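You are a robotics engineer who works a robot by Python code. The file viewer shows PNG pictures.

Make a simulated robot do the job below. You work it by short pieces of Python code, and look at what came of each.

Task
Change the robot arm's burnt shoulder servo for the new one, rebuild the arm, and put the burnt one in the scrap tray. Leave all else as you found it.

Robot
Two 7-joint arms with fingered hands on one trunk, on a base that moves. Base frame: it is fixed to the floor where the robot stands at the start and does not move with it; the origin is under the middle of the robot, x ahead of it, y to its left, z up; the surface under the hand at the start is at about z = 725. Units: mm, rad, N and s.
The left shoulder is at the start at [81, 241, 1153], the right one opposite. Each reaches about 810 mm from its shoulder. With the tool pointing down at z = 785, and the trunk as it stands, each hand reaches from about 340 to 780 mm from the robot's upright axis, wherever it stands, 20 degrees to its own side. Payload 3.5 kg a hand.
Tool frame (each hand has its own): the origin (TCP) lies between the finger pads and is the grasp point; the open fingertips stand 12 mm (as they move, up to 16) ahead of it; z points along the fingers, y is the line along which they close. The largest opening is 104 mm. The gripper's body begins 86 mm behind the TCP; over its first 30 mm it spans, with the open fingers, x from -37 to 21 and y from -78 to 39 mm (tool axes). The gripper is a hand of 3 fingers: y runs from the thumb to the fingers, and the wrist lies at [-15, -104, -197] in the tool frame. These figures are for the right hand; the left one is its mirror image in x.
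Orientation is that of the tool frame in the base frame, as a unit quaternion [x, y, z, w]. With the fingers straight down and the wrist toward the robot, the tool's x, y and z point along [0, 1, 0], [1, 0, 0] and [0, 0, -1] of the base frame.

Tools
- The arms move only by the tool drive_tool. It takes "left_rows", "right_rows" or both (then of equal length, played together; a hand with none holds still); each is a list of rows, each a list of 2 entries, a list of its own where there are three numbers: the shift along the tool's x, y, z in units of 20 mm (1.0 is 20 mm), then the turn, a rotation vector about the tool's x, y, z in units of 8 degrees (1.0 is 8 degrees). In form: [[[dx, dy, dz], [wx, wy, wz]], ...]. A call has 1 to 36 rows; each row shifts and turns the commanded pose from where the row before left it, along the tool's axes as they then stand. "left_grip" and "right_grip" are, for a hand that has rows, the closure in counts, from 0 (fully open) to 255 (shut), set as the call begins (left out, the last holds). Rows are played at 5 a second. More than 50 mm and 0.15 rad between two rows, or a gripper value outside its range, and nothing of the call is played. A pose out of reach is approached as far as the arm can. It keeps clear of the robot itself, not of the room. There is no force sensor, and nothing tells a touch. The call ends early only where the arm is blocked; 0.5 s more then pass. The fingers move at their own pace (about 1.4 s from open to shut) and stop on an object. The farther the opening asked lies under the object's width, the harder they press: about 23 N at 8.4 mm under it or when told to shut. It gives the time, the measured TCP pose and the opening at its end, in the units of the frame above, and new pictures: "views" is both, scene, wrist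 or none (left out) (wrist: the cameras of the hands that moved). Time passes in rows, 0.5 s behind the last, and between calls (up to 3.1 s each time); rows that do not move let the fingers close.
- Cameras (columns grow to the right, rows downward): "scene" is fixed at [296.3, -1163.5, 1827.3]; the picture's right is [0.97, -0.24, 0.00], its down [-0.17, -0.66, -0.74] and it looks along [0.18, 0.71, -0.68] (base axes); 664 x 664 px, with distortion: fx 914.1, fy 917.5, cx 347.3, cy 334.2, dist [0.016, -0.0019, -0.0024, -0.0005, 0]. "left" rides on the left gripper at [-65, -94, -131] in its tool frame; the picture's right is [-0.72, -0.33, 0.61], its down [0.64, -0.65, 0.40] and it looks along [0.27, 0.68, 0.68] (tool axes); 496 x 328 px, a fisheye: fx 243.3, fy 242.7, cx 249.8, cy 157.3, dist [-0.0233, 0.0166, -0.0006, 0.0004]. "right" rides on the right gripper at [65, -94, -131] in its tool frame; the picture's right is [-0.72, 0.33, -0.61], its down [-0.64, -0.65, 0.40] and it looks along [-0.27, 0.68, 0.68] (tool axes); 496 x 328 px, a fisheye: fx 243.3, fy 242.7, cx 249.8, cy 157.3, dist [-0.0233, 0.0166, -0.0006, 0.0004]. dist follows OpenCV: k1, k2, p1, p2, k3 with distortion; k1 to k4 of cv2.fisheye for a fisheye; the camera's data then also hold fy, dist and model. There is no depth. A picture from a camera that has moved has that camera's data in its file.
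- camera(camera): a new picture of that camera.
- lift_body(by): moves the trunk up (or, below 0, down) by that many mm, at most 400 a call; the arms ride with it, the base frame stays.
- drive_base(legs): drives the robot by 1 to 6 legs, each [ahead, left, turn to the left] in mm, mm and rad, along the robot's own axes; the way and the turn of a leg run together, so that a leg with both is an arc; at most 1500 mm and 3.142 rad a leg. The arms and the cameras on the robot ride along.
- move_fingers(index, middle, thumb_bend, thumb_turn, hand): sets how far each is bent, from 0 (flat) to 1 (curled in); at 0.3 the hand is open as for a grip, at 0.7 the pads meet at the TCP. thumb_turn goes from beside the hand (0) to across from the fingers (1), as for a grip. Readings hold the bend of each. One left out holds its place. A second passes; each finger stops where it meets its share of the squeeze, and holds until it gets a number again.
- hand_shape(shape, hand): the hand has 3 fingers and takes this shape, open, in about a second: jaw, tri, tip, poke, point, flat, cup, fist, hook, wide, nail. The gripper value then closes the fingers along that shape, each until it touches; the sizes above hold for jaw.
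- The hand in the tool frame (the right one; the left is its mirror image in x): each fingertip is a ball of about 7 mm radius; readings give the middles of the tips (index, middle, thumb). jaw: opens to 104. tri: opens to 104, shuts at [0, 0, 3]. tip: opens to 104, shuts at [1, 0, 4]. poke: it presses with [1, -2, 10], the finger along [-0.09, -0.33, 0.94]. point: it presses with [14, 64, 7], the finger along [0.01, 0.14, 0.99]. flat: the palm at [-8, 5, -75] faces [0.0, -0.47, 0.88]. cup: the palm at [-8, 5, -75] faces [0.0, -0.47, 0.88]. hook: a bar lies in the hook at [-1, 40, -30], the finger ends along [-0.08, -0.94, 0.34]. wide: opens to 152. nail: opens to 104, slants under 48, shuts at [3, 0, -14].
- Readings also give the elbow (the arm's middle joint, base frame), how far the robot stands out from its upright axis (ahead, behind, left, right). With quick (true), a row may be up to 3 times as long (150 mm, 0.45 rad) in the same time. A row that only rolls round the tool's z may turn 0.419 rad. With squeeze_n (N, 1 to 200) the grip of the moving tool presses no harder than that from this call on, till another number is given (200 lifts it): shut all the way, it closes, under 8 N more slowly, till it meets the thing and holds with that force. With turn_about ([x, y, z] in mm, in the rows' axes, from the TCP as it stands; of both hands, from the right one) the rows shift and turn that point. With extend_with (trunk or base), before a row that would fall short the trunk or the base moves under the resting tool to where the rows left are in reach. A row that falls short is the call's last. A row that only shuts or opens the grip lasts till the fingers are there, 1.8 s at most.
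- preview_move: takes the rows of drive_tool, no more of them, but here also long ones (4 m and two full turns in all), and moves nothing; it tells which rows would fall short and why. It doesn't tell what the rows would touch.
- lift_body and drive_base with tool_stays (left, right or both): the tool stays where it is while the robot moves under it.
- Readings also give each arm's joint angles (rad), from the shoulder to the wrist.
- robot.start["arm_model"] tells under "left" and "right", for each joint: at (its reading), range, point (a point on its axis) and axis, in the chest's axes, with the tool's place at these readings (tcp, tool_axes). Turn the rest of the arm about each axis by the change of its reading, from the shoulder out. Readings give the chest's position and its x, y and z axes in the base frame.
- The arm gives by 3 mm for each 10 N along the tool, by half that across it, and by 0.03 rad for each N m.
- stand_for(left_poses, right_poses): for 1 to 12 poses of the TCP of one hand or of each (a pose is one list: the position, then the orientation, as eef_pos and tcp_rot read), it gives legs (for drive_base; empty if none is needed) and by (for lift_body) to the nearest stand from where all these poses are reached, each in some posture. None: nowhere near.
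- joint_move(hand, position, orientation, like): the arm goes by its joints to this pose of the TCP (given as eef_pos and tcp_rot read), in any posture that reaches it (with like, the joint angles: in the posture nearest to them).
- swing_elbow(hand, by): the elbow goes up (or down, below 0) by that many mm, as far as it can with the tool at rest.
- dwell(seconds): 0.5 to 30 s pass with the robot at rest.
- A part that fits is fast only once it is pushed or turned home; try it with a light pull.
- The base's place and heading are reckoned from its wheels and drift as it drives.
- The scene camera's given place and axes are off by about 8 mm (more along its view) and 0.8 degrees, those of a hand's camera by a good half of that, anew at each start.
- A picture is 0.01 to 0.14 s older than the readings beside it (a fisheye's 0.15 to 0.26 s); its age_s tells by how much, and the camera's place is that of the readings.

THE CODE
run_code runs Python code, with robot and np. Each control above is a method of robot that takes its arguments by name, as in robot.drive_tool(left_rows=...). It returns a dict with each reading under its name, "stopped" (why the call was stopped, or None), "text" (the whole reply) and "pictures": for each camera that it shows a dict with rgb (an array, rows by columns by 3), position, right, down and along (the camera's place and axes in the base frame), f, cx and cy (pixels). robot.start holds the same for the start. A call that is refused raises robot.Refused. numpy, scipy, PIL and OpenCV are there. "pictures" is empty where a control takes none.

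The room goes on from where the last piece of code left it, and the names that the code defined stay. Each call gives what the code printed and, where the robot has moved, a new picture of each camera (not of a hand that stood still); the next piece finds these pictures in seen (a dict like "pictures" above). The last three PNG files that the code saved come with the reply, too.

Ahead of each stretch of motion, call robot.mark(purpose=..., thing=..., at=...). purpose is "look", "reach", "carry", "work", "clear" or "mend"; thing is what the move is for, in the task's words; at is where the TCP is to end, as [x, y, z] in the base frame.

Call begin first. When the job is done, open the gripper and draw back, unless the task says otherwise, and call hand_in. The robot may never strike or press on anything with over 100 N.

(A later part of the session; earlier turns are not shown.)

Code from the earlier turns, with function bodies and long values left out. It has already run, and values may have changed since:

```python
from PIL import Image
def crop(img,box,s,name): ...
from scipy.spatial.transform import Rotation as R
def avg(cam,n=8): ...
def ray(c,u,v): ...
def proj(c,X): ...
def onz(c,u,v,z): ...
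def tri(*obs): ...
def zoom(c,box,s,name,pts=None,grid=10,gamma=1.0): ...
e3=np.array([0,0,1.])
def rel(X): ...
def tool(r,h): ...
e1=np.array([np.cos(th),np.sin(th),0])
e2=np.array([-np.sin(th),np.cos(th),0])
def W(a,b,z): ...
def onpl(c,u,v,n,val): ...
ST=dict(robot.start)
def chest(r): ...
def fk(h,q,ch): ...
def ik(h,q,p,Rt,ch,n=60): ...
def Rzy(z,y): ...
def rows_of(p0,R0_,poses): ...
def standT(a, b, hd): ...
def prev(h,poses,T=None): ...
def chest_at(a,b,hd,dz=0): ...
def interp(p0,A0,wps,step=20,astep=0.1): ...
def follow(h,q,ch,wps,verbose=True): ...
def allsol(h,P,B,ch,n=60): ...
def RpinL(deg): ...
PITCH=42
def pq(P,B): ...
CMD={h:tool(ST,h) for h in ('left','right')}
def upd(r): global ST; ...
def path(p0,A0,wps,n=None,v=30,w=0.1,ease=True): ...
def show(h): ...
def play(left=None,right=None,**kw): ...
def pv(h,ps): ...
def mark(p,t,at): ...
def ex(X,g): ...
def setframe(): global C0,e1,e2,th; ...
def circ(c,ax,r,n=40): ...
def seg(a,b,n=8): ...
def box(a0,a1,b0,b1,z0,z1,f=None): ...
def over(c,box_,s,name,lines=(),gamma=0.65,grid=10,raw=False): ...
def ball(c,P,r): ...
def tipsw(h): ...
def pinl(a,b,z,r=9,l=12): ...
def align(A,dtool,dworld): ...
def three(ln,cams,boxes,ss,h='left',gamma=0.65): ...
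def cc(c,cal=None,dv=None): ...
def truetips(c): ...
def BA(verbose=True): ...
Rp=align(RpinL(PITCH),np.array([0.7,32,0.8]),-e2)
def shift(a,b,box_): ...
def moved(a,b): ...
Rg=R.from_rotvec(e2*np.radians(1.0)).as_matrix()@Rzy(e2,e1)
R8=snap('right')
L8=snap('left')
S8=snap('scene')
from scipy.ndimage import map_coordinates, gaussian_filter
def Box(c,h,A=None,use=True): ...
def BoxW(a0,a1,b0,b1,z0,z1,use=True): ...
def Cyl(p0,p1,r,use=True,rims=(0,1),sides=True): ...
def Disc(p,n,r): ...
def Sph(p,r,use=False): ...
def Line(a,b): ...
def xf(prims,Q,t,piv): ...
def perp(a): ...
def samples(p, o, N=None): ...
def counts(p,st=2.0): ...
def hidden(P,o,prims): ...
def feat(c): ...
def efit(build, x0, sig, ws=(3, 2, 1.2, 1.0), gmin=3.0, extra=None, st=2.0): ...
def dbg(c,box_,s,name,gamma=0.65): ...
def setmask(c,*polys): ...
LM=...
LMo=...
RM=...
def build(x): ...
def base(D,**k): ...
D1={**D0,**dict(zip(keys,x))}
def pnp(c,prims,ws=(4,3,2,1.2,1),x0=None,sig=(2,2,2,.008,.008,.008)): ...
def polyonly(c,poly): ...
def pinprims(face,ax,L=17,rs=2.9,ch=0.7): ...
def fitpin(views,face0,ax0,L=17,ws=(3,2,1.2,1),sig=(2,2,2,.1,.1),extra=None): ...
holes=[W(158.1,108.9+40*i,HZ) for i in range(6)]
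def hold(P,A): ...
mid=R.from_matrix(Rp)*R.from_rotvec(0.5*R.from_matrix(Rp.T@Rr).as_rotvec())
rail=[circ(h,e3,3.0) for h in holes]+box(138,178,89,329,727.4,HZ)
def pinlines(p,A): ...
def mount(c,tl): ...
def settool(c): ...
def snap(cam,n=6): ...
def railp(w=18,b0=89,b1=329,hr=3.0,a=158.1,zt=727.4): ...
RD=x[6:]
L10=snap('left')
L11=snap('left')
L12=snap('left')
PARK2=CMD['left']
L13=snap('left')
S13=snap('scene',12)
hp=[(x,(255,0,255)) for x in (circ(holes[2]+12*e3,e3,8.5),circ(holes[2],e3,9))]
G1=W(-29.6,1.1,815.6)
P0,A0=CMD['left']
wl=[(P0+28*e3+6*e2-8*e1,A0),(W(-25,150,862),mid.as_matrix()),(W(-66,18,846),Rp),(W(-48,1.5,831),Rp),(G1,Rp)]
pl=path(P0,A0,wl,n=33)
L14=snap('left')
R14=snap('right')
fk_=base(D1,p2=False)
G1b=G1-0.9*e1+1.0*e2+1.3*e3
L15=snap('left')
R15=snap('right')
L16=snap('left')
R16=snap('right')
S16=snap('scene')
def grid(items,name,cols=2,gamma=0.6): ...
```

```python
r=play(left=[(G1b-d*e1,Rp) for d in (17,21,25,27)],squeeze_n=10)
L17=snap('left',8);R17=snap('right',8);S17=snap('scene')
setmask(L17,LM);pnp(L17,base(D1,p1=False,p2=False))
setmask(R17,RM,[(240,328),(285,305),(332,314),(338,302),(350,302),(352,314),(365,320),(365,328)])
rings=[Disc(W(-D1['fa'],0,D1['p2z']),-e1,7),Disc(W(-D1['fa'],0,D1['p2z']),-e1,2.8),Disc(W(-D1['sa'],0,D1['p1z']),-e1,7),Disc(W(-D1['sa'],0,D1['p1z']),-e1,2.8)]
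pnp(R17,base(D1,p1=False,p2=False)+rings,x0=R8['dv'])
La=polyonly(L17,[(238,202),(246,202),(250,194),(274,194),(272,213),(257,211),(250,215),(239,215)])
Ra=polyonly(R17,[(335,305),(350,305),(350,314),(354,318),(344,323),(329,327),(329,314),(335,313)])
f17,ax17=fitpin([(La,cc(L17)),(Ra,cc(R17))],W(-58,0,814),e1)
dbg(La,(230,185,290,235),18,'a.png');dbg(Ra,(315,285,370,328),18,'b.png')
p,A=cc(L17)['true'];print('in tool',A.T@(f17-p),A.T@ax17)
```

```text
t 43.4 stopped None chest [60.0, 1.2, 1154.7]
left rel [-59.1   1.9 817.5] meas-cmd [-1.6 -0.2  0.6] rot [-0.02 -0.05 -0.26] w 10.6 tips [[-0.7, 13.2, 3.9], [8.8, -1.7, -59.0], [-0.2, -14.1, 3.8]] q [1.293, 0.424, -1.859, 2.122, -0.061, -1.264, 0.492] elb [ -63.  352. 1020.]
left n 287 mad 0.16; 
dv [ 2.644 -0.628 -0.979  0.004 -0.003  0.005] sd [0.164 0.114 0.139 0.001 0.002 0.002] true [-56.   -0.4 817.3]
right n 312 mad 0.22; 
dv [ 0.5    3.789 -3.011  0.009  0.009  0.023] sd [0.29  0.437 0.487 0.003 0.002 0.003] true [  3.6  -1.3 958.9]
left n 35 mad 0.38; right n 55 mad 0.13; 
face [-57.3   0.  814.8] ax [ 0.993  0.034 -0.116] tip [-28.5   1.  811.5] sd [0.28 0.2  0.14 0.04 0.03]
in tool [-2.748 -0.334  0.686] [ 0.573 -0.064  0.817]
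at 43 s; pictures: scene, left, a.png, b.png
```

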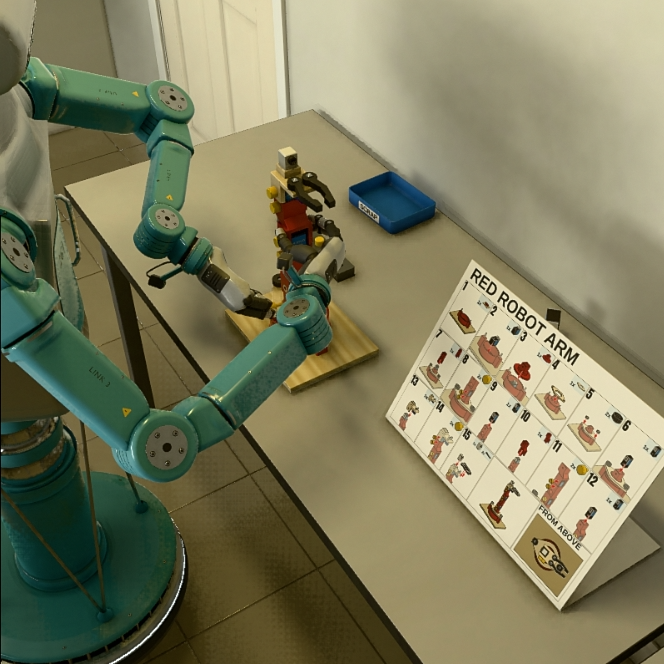

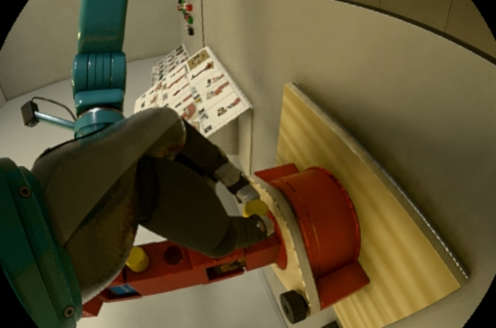

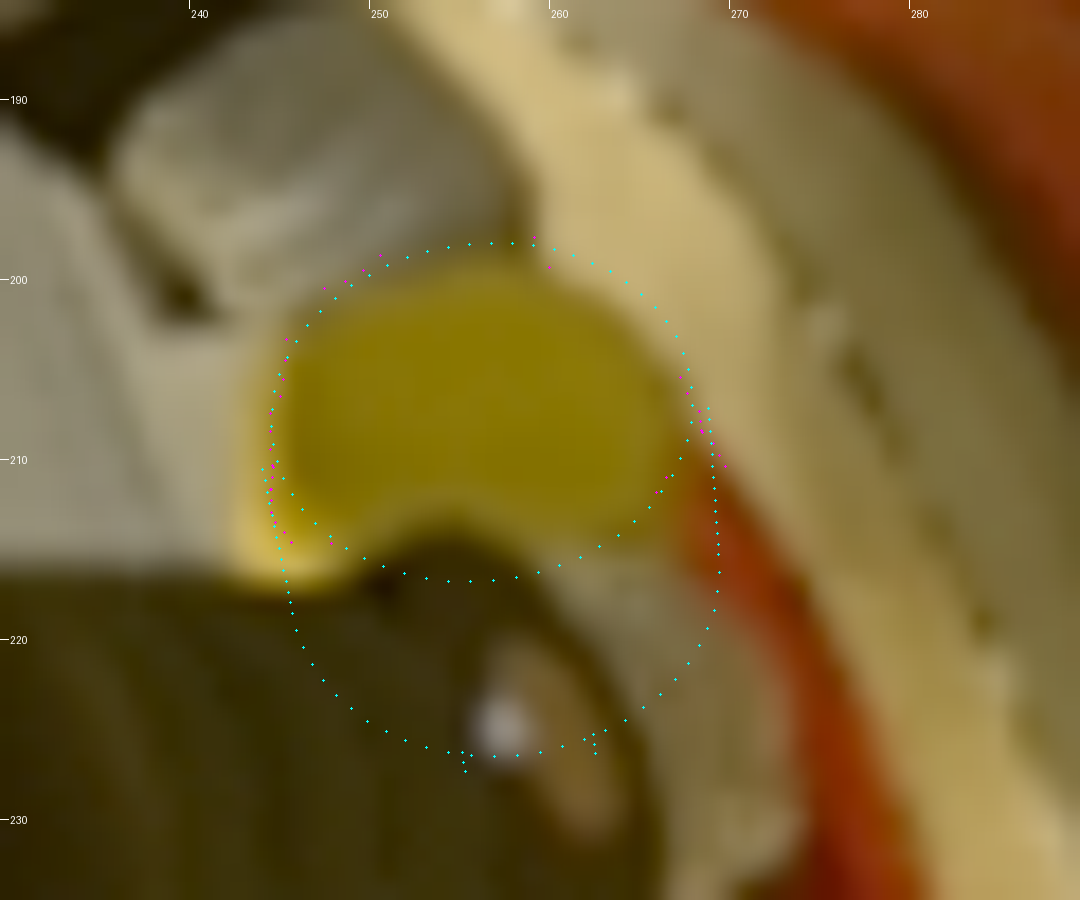

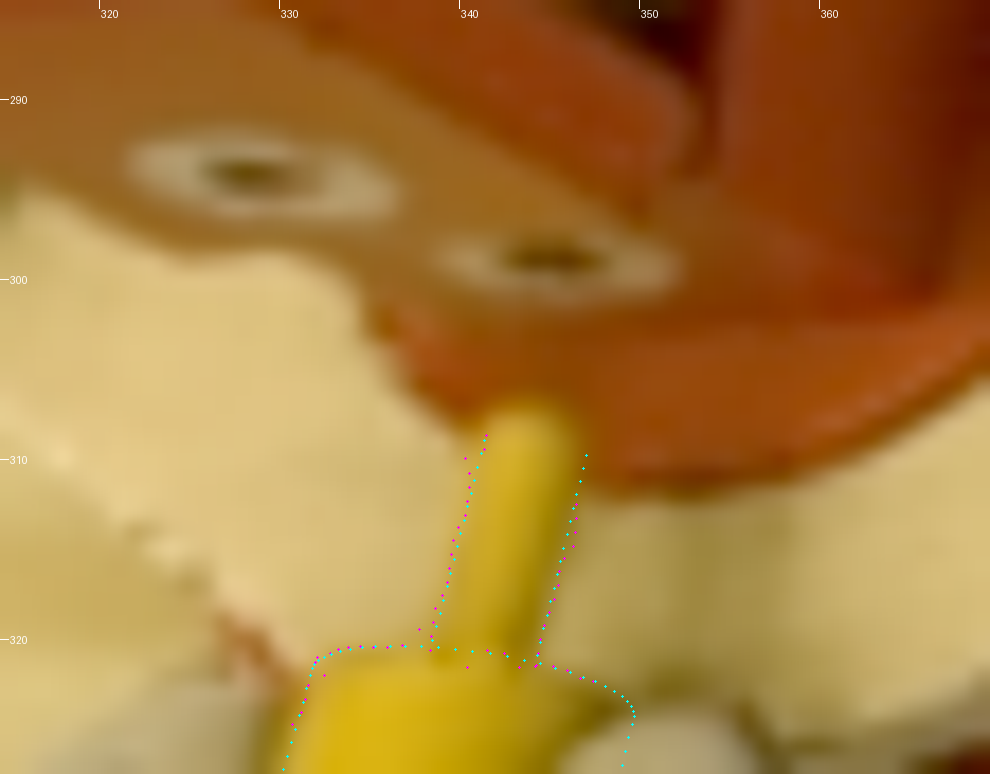

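```python
def yel(c,poly):
    d=polyonly(c,poly);im=c['rgb'].astype(float)+4
    y=1-im[...,2]/im[...,1]; y=y*np.clip((im[...,1]/im[...,0]-0.45)/0.3,0,1)
    d['feat']=[gaussian_filter(y*220,0.4)];d['rgb']=np.repeat(np.clip(y*255,0,255).astype(np.uint8)[...,None],3,2);return d
def fitpin2(Lv,polyL,Rv,polyR,face0,ax0,L=16.5):
    La=yel(Lv,polyL);Ra=polyonly(Rv,polyR);u,v=perp(ax0);kL=cc(Lv);kR=cc(Rv)
    def pose(x):
        ax=ax0+x[3]*u+x[4]*v;ax=ax/np.linalg.norm(ax);return face0+x[:3]-4*(ax-ax0),ax
    def b(x):
        f,ax=pose(x);return [(La,kL,pinprims(f,ax,L)),(Ra,kR,pinprims(f+x[5:8],ax,L))]
    x,sd=efit(b,np.zeros(8),[2,2,2,.08,.08,1.5,1.5,1.5],ws=(3,2.5,2,1.5,1,1),st=0.8);f,ax=pose(x)
    p,A=kL['true']
    print('face',rel(f),'ax',np.round([ax@e1,ax@e2,ax@e3],3),'Roff',x[5:].round(1),'sd',sd.round(2),'tool',A.T@(f-p),A.T@ax)
    return A.T@(f-p),A.T@ax,La,Ra
PF8,PA8,La8,Ra8=fitpin2(L8,[(238,203),(246,203),(254,201),(258,194),(274,194),(272,215),(266,215),(250,212),(248,218),(239,218)],R8,[(318,303),(333,303),(333,313),(337,316),(330,322),(312,327),(312,314),(318,313)],W(-59,0,841),e1)
PF1,PA1,La,Ra=fitpin2(L17,[(238,202),(246,202),(254,199),(258,194),(274,194),(272,213),(264,213),(250,210),(247,215),(239,215)],R17,[(335,308),(350,308),(350,314),(354,318),(344,323),(329,327),(329,314),(335,313)],W(-58,1,815),e1)
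dbg(La,(230,185,290,235),18,'a.png',gamma=1);dbg(La8,(230,185,290,235),18,'b.png',gamma=1);dbg(Ra,(315,285,370,328),18,'c.png')
```

```text
left n 42 mad 0.18; right n 59 mad 0.17; 
face [-57.3   1.2 841.6] ax [0.997 0.076 0.002] Roff [-1.1 -0.6 -0.5] sd [1.02 0.36 0.27 0.03 0.02 0.99 1.   1.17] tool [-2.082 -2.675  2.064] [ 0.663 -0.107  0.741]
left n 39 mad 0.21; right n 56 mad 0.12; 
face [-56.9   0.7 815.5] ax [ 1.    -0.024 -0.021] Roff [ 0.2 -0.8 -0.5] sd [1.01 0.37 0.29 0.03 0.03 1.   0.93 1.25] tool [-2.012 -1.01   0.572] [ 0.65  -0.006  0.76 ]
at 43 s; pictures: a.png, b.png, c.png
```

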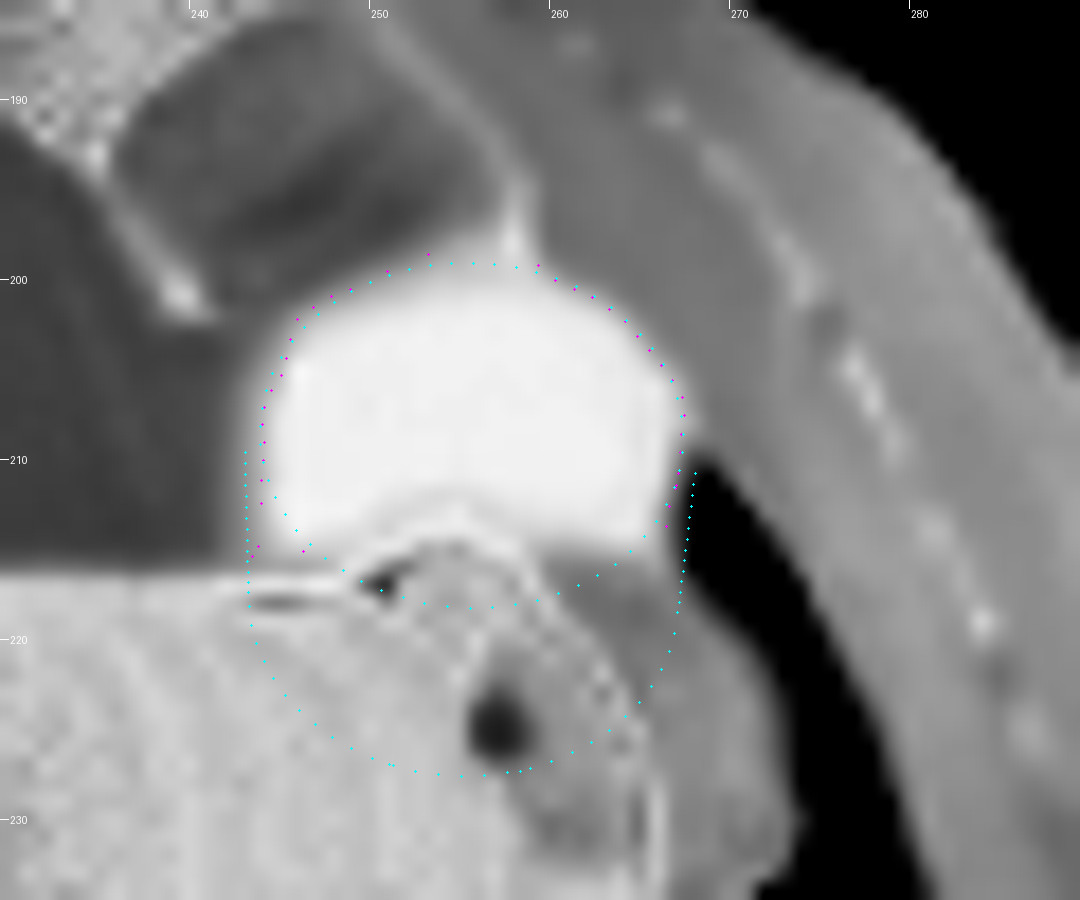

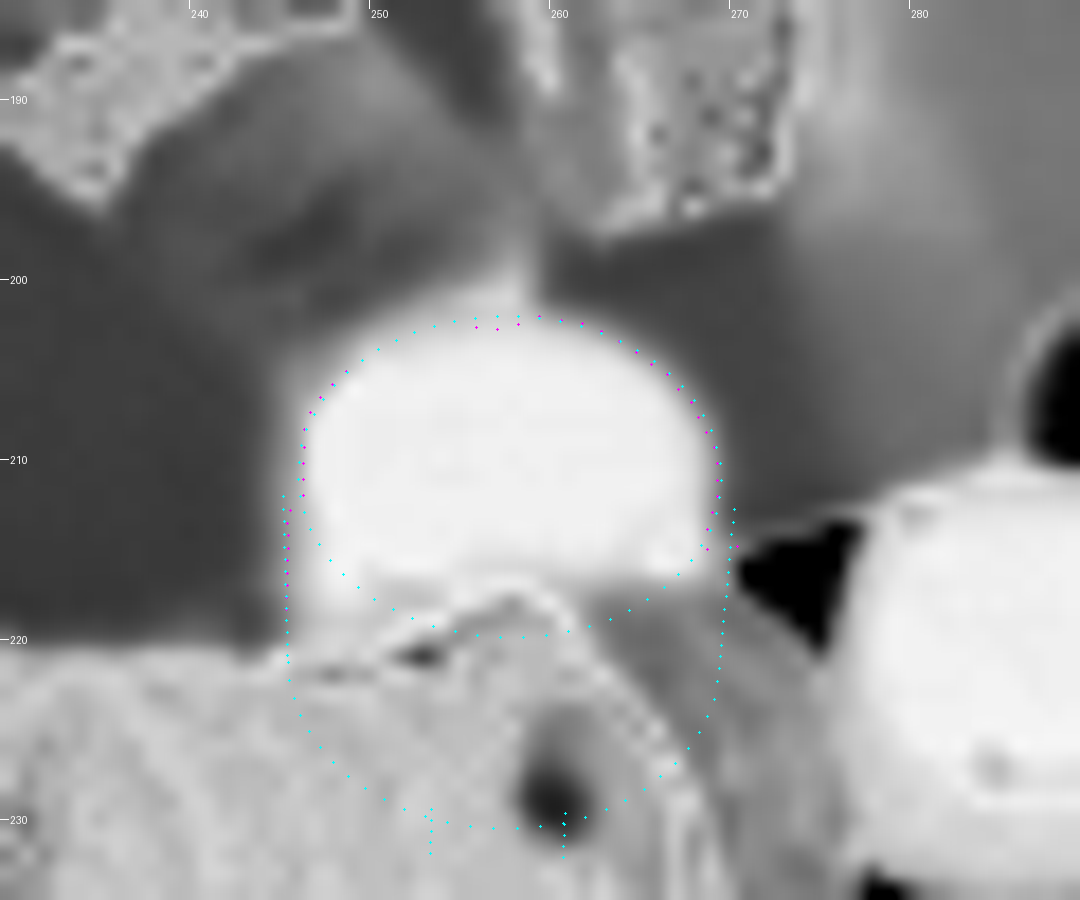

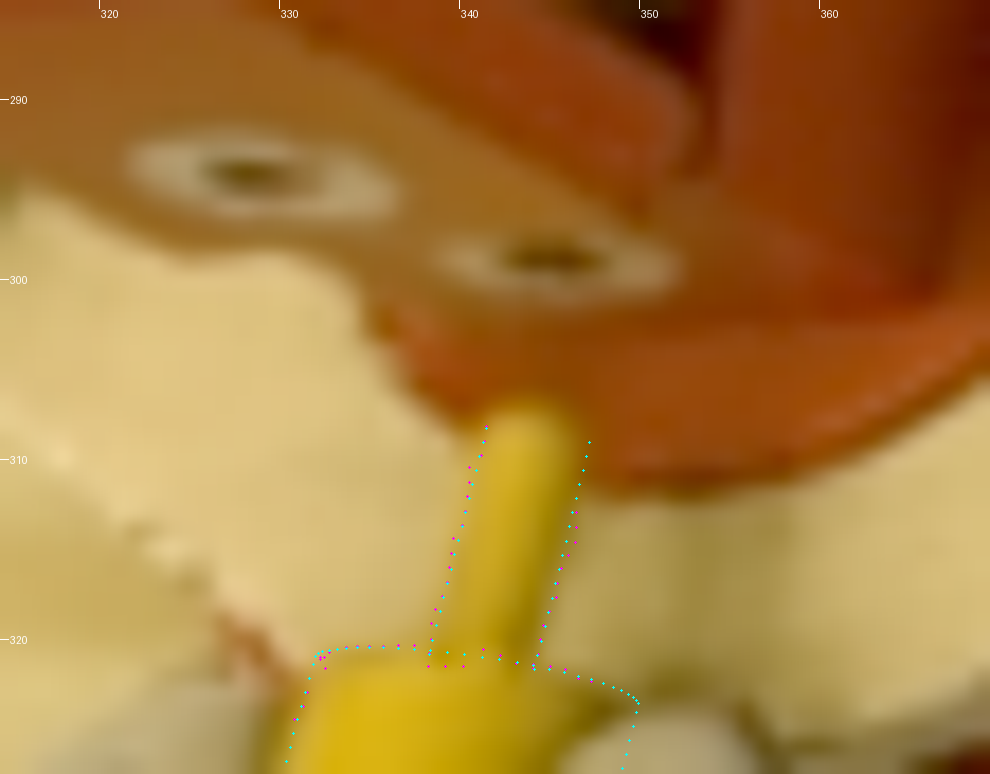

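```python
PF,PA=PF1,PA1;PT=PF+28.5*PA
Rr0=R.from_rotvec(e3*np.radians(90)).as_matrix()@R.from_rotvec(e2*np.radians(90)).as_matrix()@RpinL(PITCH)
Rr1=align(Rr0,PA,-e3)
OFF=-0.7*e1+1.0*e2-1.6*e3
tgt=hold(holes[3]+4*e3+OFF,Rr1)
wl=[(W(-72,25,842),Rp),(W(-25,160,865),mid.as_matrix()),(tgt+30*e3-25*e1,Rr1),(tgt,Rr1)]
pl=path(*CMD['left'],wl);print(len(pl));pv('left',pl)
for P,A in pl[:12]: print(rel(P),'tip',rel(P+A@PT),'thumb',rel(P+A@[0,-17,3]))
mark('carry','lower shoulder pin',hold(holes[3]-16*e3,Rr1))
r=play(left=pl)
L18=snap('left',8);setmask(L18,LM)
rp=railp(*RD)+[Cyl(holes[2],holes[2]+12*e3,8.8)]
pnp(L18,rp,x0=[1,0,3,0,0,0],ws=(4,3,2,1.2,1))
p,A=cc(L18)['true'];print('tip',rel(p+A@PT),'cmd',rel(CMD['left'][0]))
for c in (L10,L11,L12):
    p_,A_=cc(c)['true'];print('pin 2 then: tip',rel(p_+A_@(PF8+28.5*PA8)),'face',rel(p_+A_@PF8))
over(L18,(230,185,310,250),13,'a.png',pinlines(p,A)+rail);dbg(L18,(90,150,420,320),4,'b.png')
```

```text
31
every row is in reach
left fingertips at the last pose, as now bent (base frame): [[600.0, 296.0, 775.0], [570.0, 337.0, 817.0], [574.0, 288.0, 775.0]]
[-60.7   6.3 822. ] tip [-33.1   6.6 819.3] thumb [-57.9  23.2 819.9]
[-66.8  13.6 831. ] tip [-39.2  13.9 828.4] thumb [-64.   30.5 829. ]
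[-72.1  22.8 840.7] tip [-44.5  23.1 838.1] thumb [-69.3  39.7 838.7]
[-69.7  31.7 844.5] tip [-42.1  32.  841.8] thumb [-67.   48.6 842.4]
[-66.   42.6 848.2] tip [-38.5  43.3 845.1] thumb [-63.6  59.5 845.8]
[-61.8  55.1 851.8] tip [-34.4  56.5 847.9] thumb [-59.9  72.  848.8]
[-57.4  67.8 855. ] tip [-30.3  70.2 849.8] thumb [-56.5  84.6 851.1]
[-53.   80.6 857.6] tip [-26.4  84.1 850.9] thumb [-53.2  97.1 852.7]
[-48.6  93.3 859.8] tip [-22.7  97.9 851.2] thumb [-50.1 109.4 853.9]
[-44.2 105.8 861.6] tip [-19.3 111.4 851. ] thumb [-47.2 121.4 854.6]
[-39.9 118.2 863. ] tip [-16.1 124.6 850.2] thumb [-44.4 132.9 855.1]
[-35.6 130.3 864. ] tip [-13.2 137.2 849.2] thumb [-41.7 144.  855.4]
t 50.0 stopped None chest [60.7, -1.7, 1158.1]
left rel [157.9 230.5 777.1] meas-cmd [-0.5 -1.3 -0.2] rot [-0.09 -0.27  0.08] w 11.5 tips [[0.1, 14.3, 3.8], [8.8, -0.9, -58.5], [1.8, -13.9, 2.8]] q [1.148, 1.07, -1.559, 1.532, 0.539, -0.185, 1.777] elb [-122.  534. 1060.]
left n 157 mad 0.17; 
dv [-0.906 -1.879  2.643  0.01  -0.002  0.006] sd [0.288 0.203 0.353 0.003 0.005 0.002] true [156.1 230.6 780.1]
tip [155.4 229.  752.4] cmd [158.4 231.8 777.3]
pin 2 then: tip [159.2 189.8 750.4] face [158.2 189.4 778.9]
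pin 2 then: tip [157.7 190.4 742.4] face [156.7 190.1 770.9]
pin 2 then: tip [158.5 189.7 732.3] face [157.5 189.3 760.8]
at 50 s; pictures: scene, left, a.png, b.png
```

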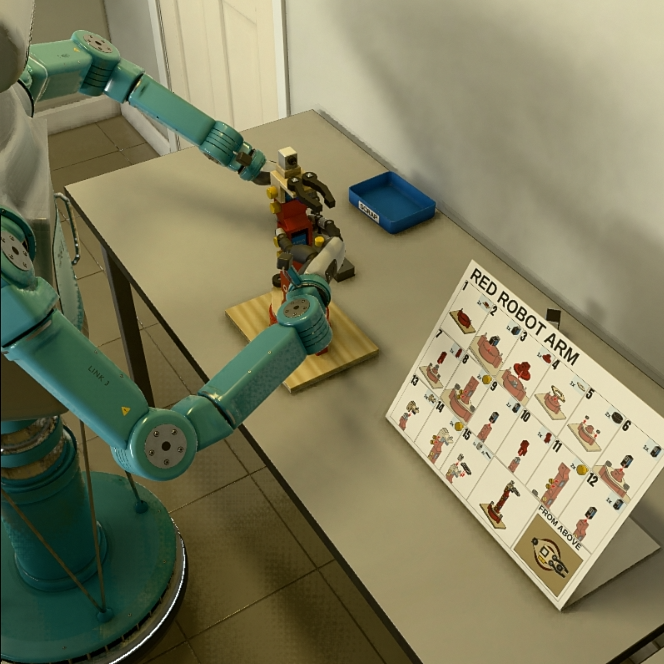

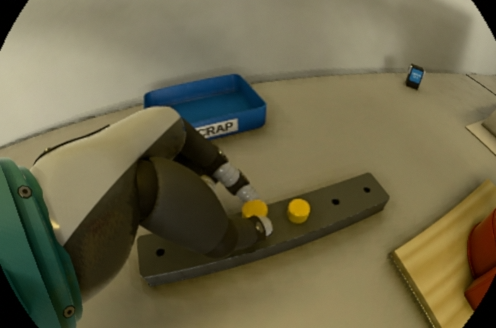

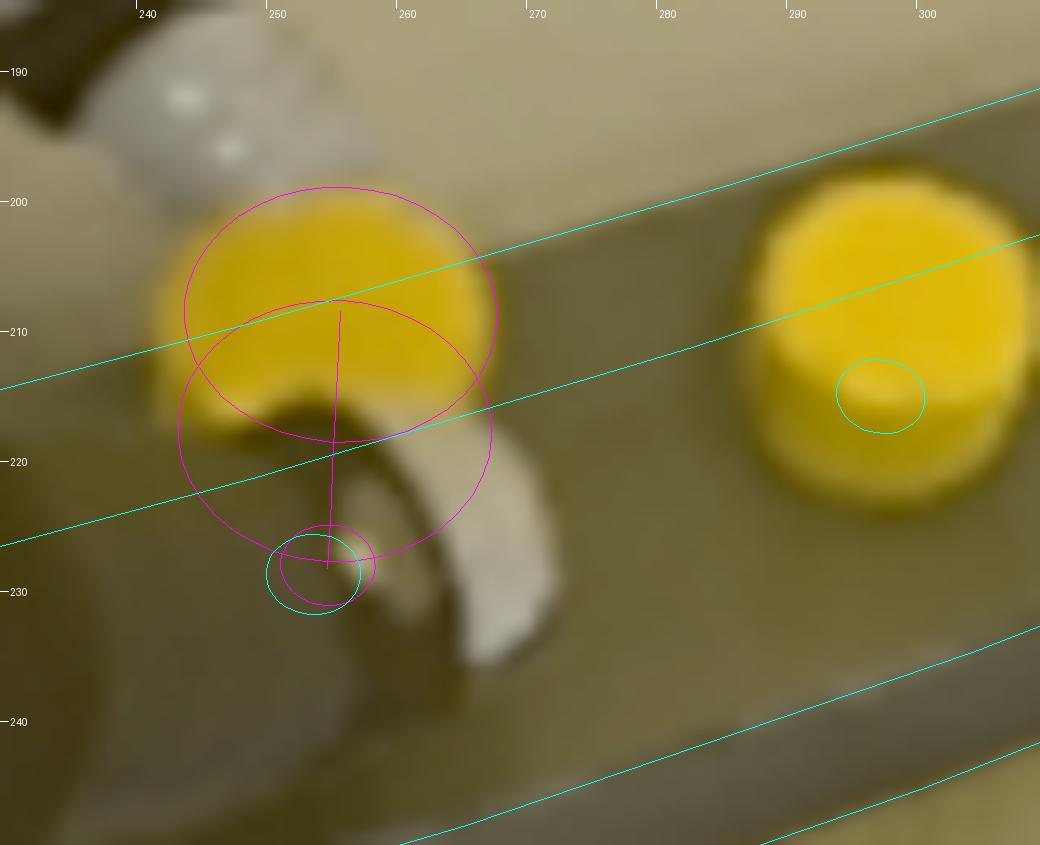

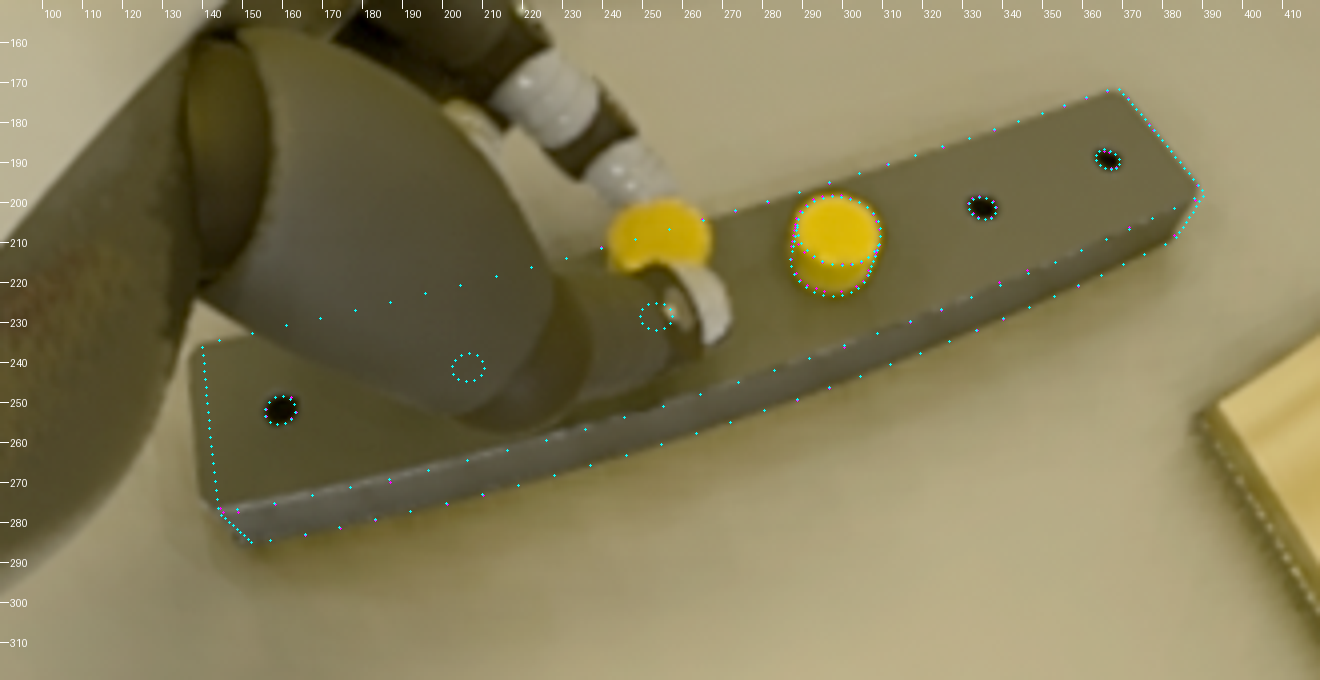

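```python
P0,A0=CMD['left']
r=play(left=[(P0+(1.0*e1-0.3*e2)*f-d*e3,A0) for f,d in ((0.8,1.3),(1,2.6))])
def railfit(PF,PT,prims):
    c=snap('left',8);setmask(c,LM);pnp(c,prims,x0=[0,0,3,0,0,0],ws=(4,3,2,1.2,1))
    p,A=cc(c)['true'];print('tip',rel(p+A@PT),'face',rel(p+A@PF),'cmd',rel(CMD['left'][0]))
    over(c,(230,185,310,250),13,'a.png',pinlines(p,A)+rail);return c
RD[2]=328.5;rp=railp(*RD)+[Cyl(holes[2],holes[2]+12*e3,8.8)]
L19=railfit(PF,PT,rp)
```

```text
t 50.6 stopped None chest [60.7, -1.7, 1158.1]
left rel [158.7 231.4 774.7] meas-cmd [-0.8 -0.1 -0. ] rot [-0.06 -0.3  -0.  ] w 11.5 tips [[0.1, 14.3, 3.8], [8.8, -0.9, -58.5], [1.8, -13.9, 2.8]] q [1.145, 1.065, -1.559, 1.52, 0.539, -0.178, 1.773] elb [-121.  531. 1060.]
left n 177 mad 0.18; 
dv [-0.219 -0.911  3.204  0.01  -0.001  0.005] sd [0.214 0.204 0.203 0.003 0.005 0.002] true [158.  230.3 777.8]
tip [157.2 228.6 750.2] face [157.  228.4 778.7] cmd [159.4 231.5 774.7]
at 51 s; pictures: scene, a.png
```

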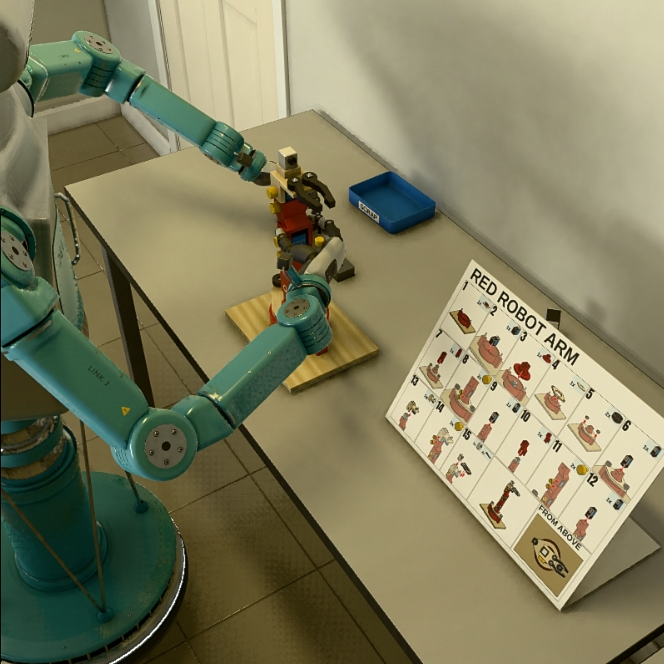

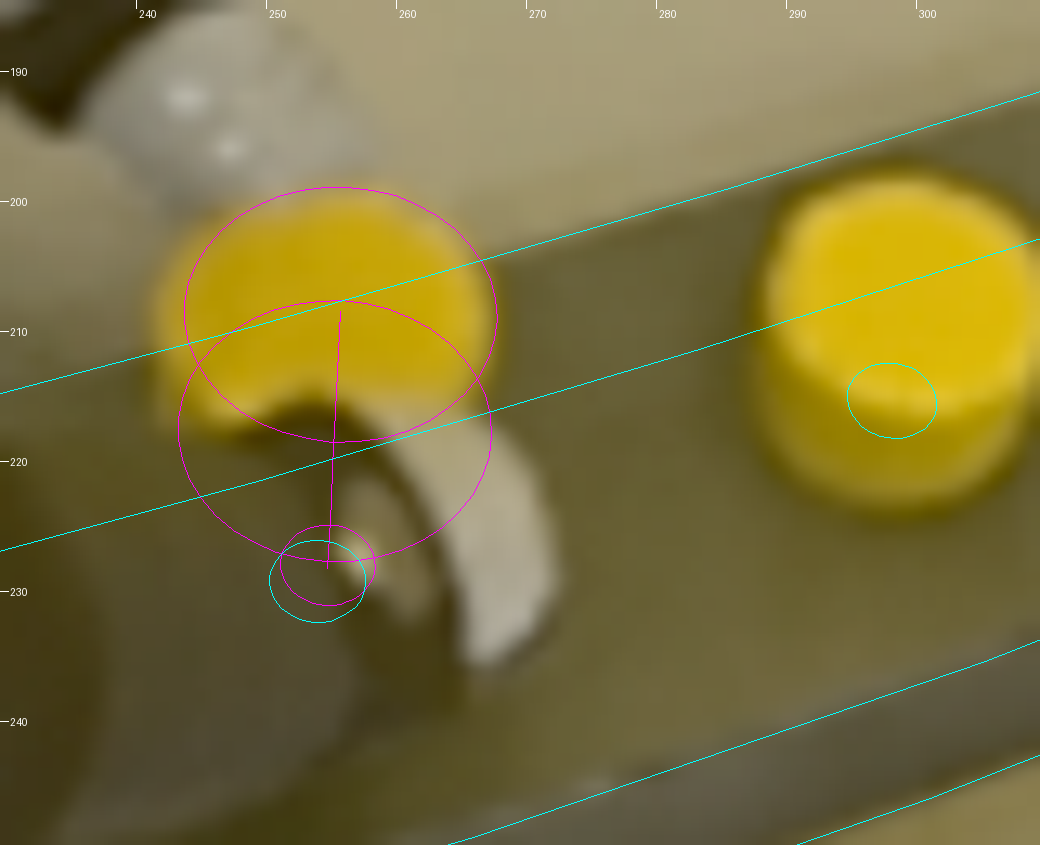

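```python
P0,A0=CMD['left']
r=play(left=[(P0+0.2*e1-d*e3,A0) for d in (1.5,3.5,6,8)])
L20=railfit(PF,PT,rp)
```

```text
t 51.8 stopped None chest [60.7, -1.7, 1158.1]
left rel [159.9 231.9 766.9] meas-cmd [0.3 0.4 0.2] rot [-0.   -0.39  0.03] w 11.6 tips [[-0.1, 13.1, 4.1], [8.8, -0.9, -58.5], [-0.3, -14.3, 2.8]] q [1.121, 1.049, -1.541, 1.496, 0.525, -0.168, 1.775] elb [-127.  533. 1052.]
left n 175 mad 0.21; 
dv [ 0.507 -1.378  3.413  0.008 -0.002  0.005] sd [0.191 0.183 0.213 0.003 0.005 0.002] true [159.1 229.9 769.9]
tip [158.4 228.2 742.2] face [158.1 228.  770.7] cmd [159.6 231.5 766.7]
at 52 s; pictures: scene, left, a.png
```

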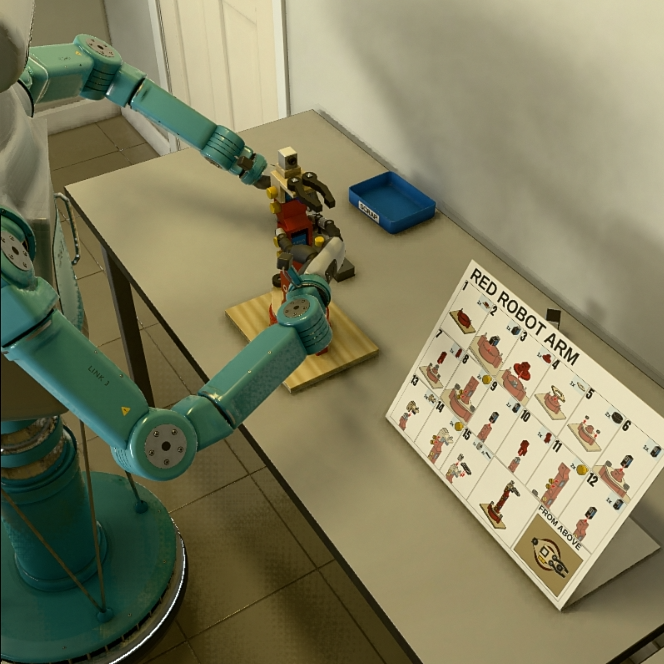

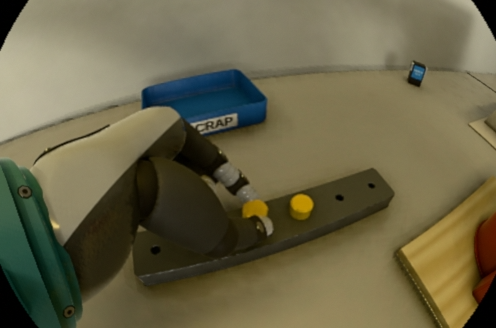

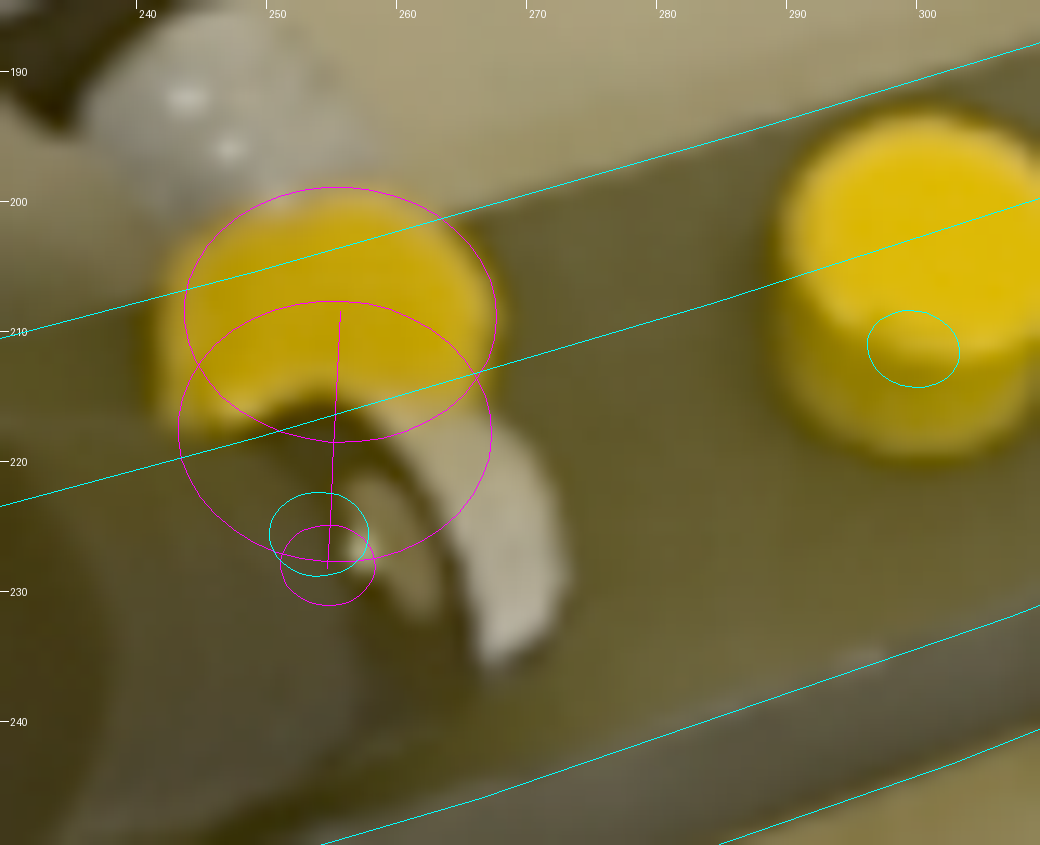

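```python
P0,A0=CMD['left']
r=play(left=[(P0+0.3*e2-0.3*e1-d*e3,A0) for d in (3,6.5,9)])
PARK1=CMD['left']
mark('clear','lower shoulder pin',PARK1[0]+40*e3)
r=play(left=[PARK1]*2,left_grip=175)
L21=snap('left');setmask(L21,LMo)
Rs=Rzy(-e3,-e2)
P0,A0=PARK1
wl=[(P0+35*e3+6*e2,A0),(W(70,200,865),Rzy(-e3-0.25*e2,e1-0.9*e2)),(W(0,155,895),Rs)]
pl=path(P0,A0,wl);print(len(pl));pv('left',pl)
q=ST['left_joint angles']
for P,A in pl[2::3]:
    q,e=ik('left',q,P,A,chest(ST));print(rel(P),q.round(2),round(e,3),rel(fk('left',q,chest(ST))[2][3]))
zoom(L21,(220,170,340,260),8,'a.png')
```

```text
t 52.6 stopped None chest [60.6, -1.7, 1158.1]
left rel [159.  233.  759.4] meas-cmd [-0.3  1.2  1.7] rot [-0.09 -0.27  0.08] w 11.6 tips [[-0.1, 13.1, 4.1], [8.8, -0.9, -58.5], [-0.3, -14.3, 2.8]] q [1.089, 1.035, -1.52, 1.471, 0.508, -0.155, 1.777] elb [-122.  526. 1048.]
t 54.1 stopped None chest [60.7, -1.7, 1158.1]
left rel [158.  231.9 758.2] meas-cmd [-1.3  0.1  0.5] rot [ 0.17  0.18 -0.01] w 36.4 tips [[-0.5, 24.4, 4.2], [8.2, -4.4, -48.3], [0.1, -25.0, 2.8]] q [1.105, 1.033, -1.541, 1.471, 0.524, -0.157, 1.773] elb [-124.  526. 1047.]
25
every row is in reach
left fingertips at the last pose, as now bent (base frame): [[469.0, 149.0, 892.0], [467.0, 178.0, 944.0], [453.0, 195.0, 893.0]]
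[159.3 237.8 793.1] [ 1.25  1.11 -1.65  1.56  0.62 -0.18  1.74] 0.0 [-124.   538.7 1076.5]
[141.7 233.  825.2] [ 1.42  1.17 -1.78  1.71  0.67 -0.26  1.62] 0.0 [-126.3  549.9 1104.2]
[108.2 218.7 847.3] [ 1.64  1.19 -1.95  1.88  0.73 -0.36  1.34] 0.0 [-125.1  553.3 1130. ]
[ 75.  202.6 862.5] [ 1.81  1.17 -2.08  2.    0.83 -0.41  1.02] 0.0 [-120.5  550.  1150.6]
[ 51.  189.4 875.2] [ 1.99  1.13 -2.24  2.04  1.07 -0.36  0.66] 0.0 [-113.6  541.7 1174.3]
[ 28.9 175.9 886.1] [ 2.17  1.02 -2.41  2.04  1.49 -0.31  0.16] 0.0 [-101.4  520.6 1207.5]
[ 10.2 163.  893. ] [ 2.14  0.97 -2.32  2.01  1.84 -0.43 -0.32] 0.0 [ -91.6  506.1 1210.1]
[  1.1 155.9 894.9] [ 2.1   0.93 -2.25  1.98  1.95 -0.53 -0.5 ] 0.0 [ -84.7  496.2 1207.4]
at 54 s; pictures: scene, left, a.png
```

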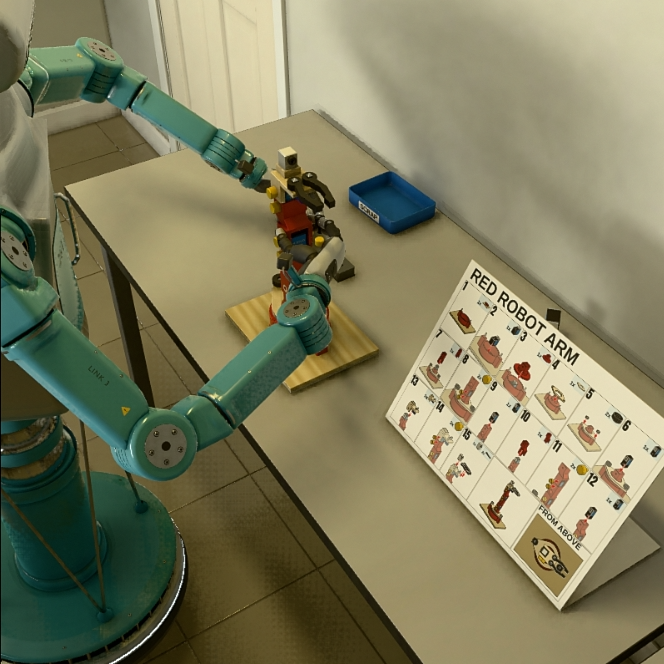

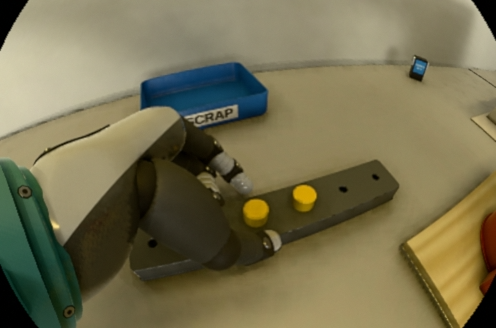

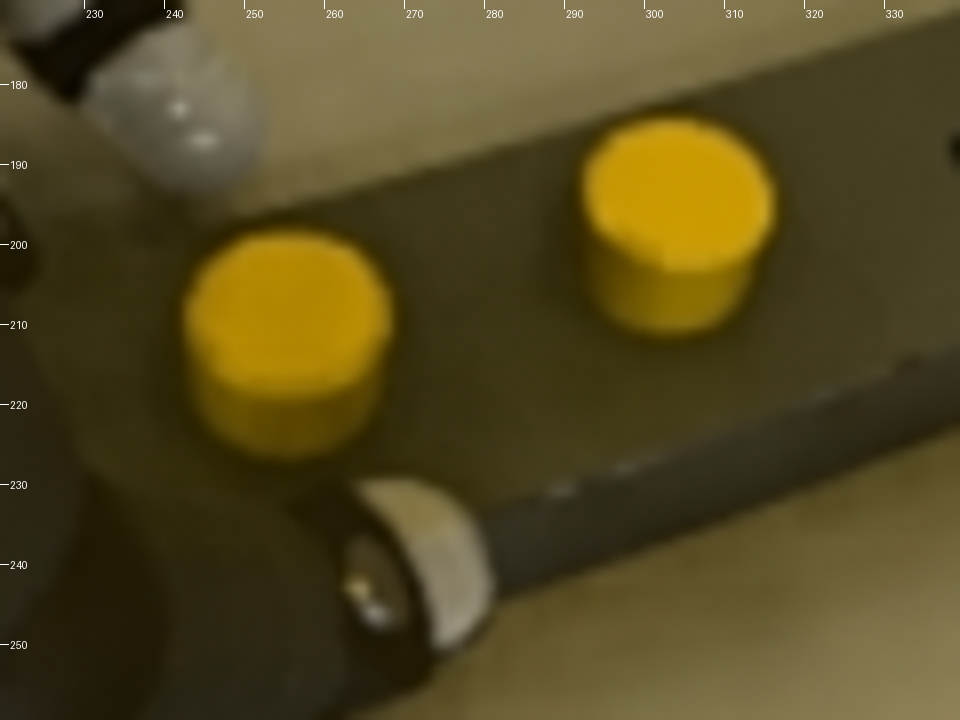

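```python
mark('reach','burnt shoulder servo',W(0,0,848))
r=play(left=pl)
r=upd(robot.hand_shape(shape='jaw',hand='left'));show('left')
L22=snap('left');R22=snap('right',8);S22=snap('scene',8)
SEAT=CMD['right']
mark('work','upper arm',SEAT[0]+45*e3)
r=play(right=[(SEAT[0]+d*e3+min(1,d/4)*(-0.5*e1),Rg) for d in (2,4.5,7.5,11)])
L23=snap('left');R23=snap('right',8);S23=snap('scene',8);moved(S22,S23)
print('board',shift(S22,S23,(222,295,262,335)),shift(S22,S23,(340,320,385,370)))
grid([(R22,(285,220,405,328),5.5),(R23,(285,220,405,328),5.5),(L22,(180,90,340,230),4),(L23,(180,90,340,230),4)],'a.png')
```

```text
t 59.4 stopped None chest [62.3, -0.3, 1153.4]
left rel [ -1.4 153.3 896.6] meas-cmd [-1.4 -1.7  1.6] rot [-0.17 -0.32 -0.11] w 35.4 tips [[-0.5, 24.4, 4.2], [7.9, -4.0, -47.7], [0.1, -25.0, 2.8]] q [1.957, 0.988, -2.035, 1.986, 1.833, -0.651, -0.44] elb [ -85.  508. 1176.]
left rel [ -1.3 153.4 896.6] meas-cmd [-1.3 -1.6  1.6] rot [-0.15 -0.21 -0.11] w 95.6 tips [[-6.1, 57.1, 3.7], [12.7, 55.3, 4.4], [-0.2, -57.9, 1.9]] q [1.957, 0.988, -2.035, 1.986, 1.833, -0.651, -0.44] elb [ -85.  508. 1176.]
t 74.9 stopped None chest [62.7, -0.1, 1153.4]
right rel [  1.1  -3.  971.4] meas-cmd [-0.1 -1.  -0.8] rot [-0.1  -0.17  0.01] w 38.9 tips [[5.7, 26.9, 3.2], [-11.5, 28.5, 3.7], [-0.8, -30.4, 3.1]] q [0.702, 0.424, -0.661, 1.625, 1.895, -0.649, 0.403] elb [-371. -268.  918.]
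top (array([-0.58, -6.26], dtype=float32), 0.972) mid (array([-0.59, -4.97], dtype=float32), 0.942) board (array([-1.45, -2.08], dtype=float32), 0.944) rail (array([-0.62, -4.32], dtype=float32), 0.838)
board (array([-0.09, -0.09], dtype=float32), 0.989) (array([ 0.12, -0.07], dtype=float32), 0.994)
at 88 s; pictures: scene, right, left, t.png, a.png
```

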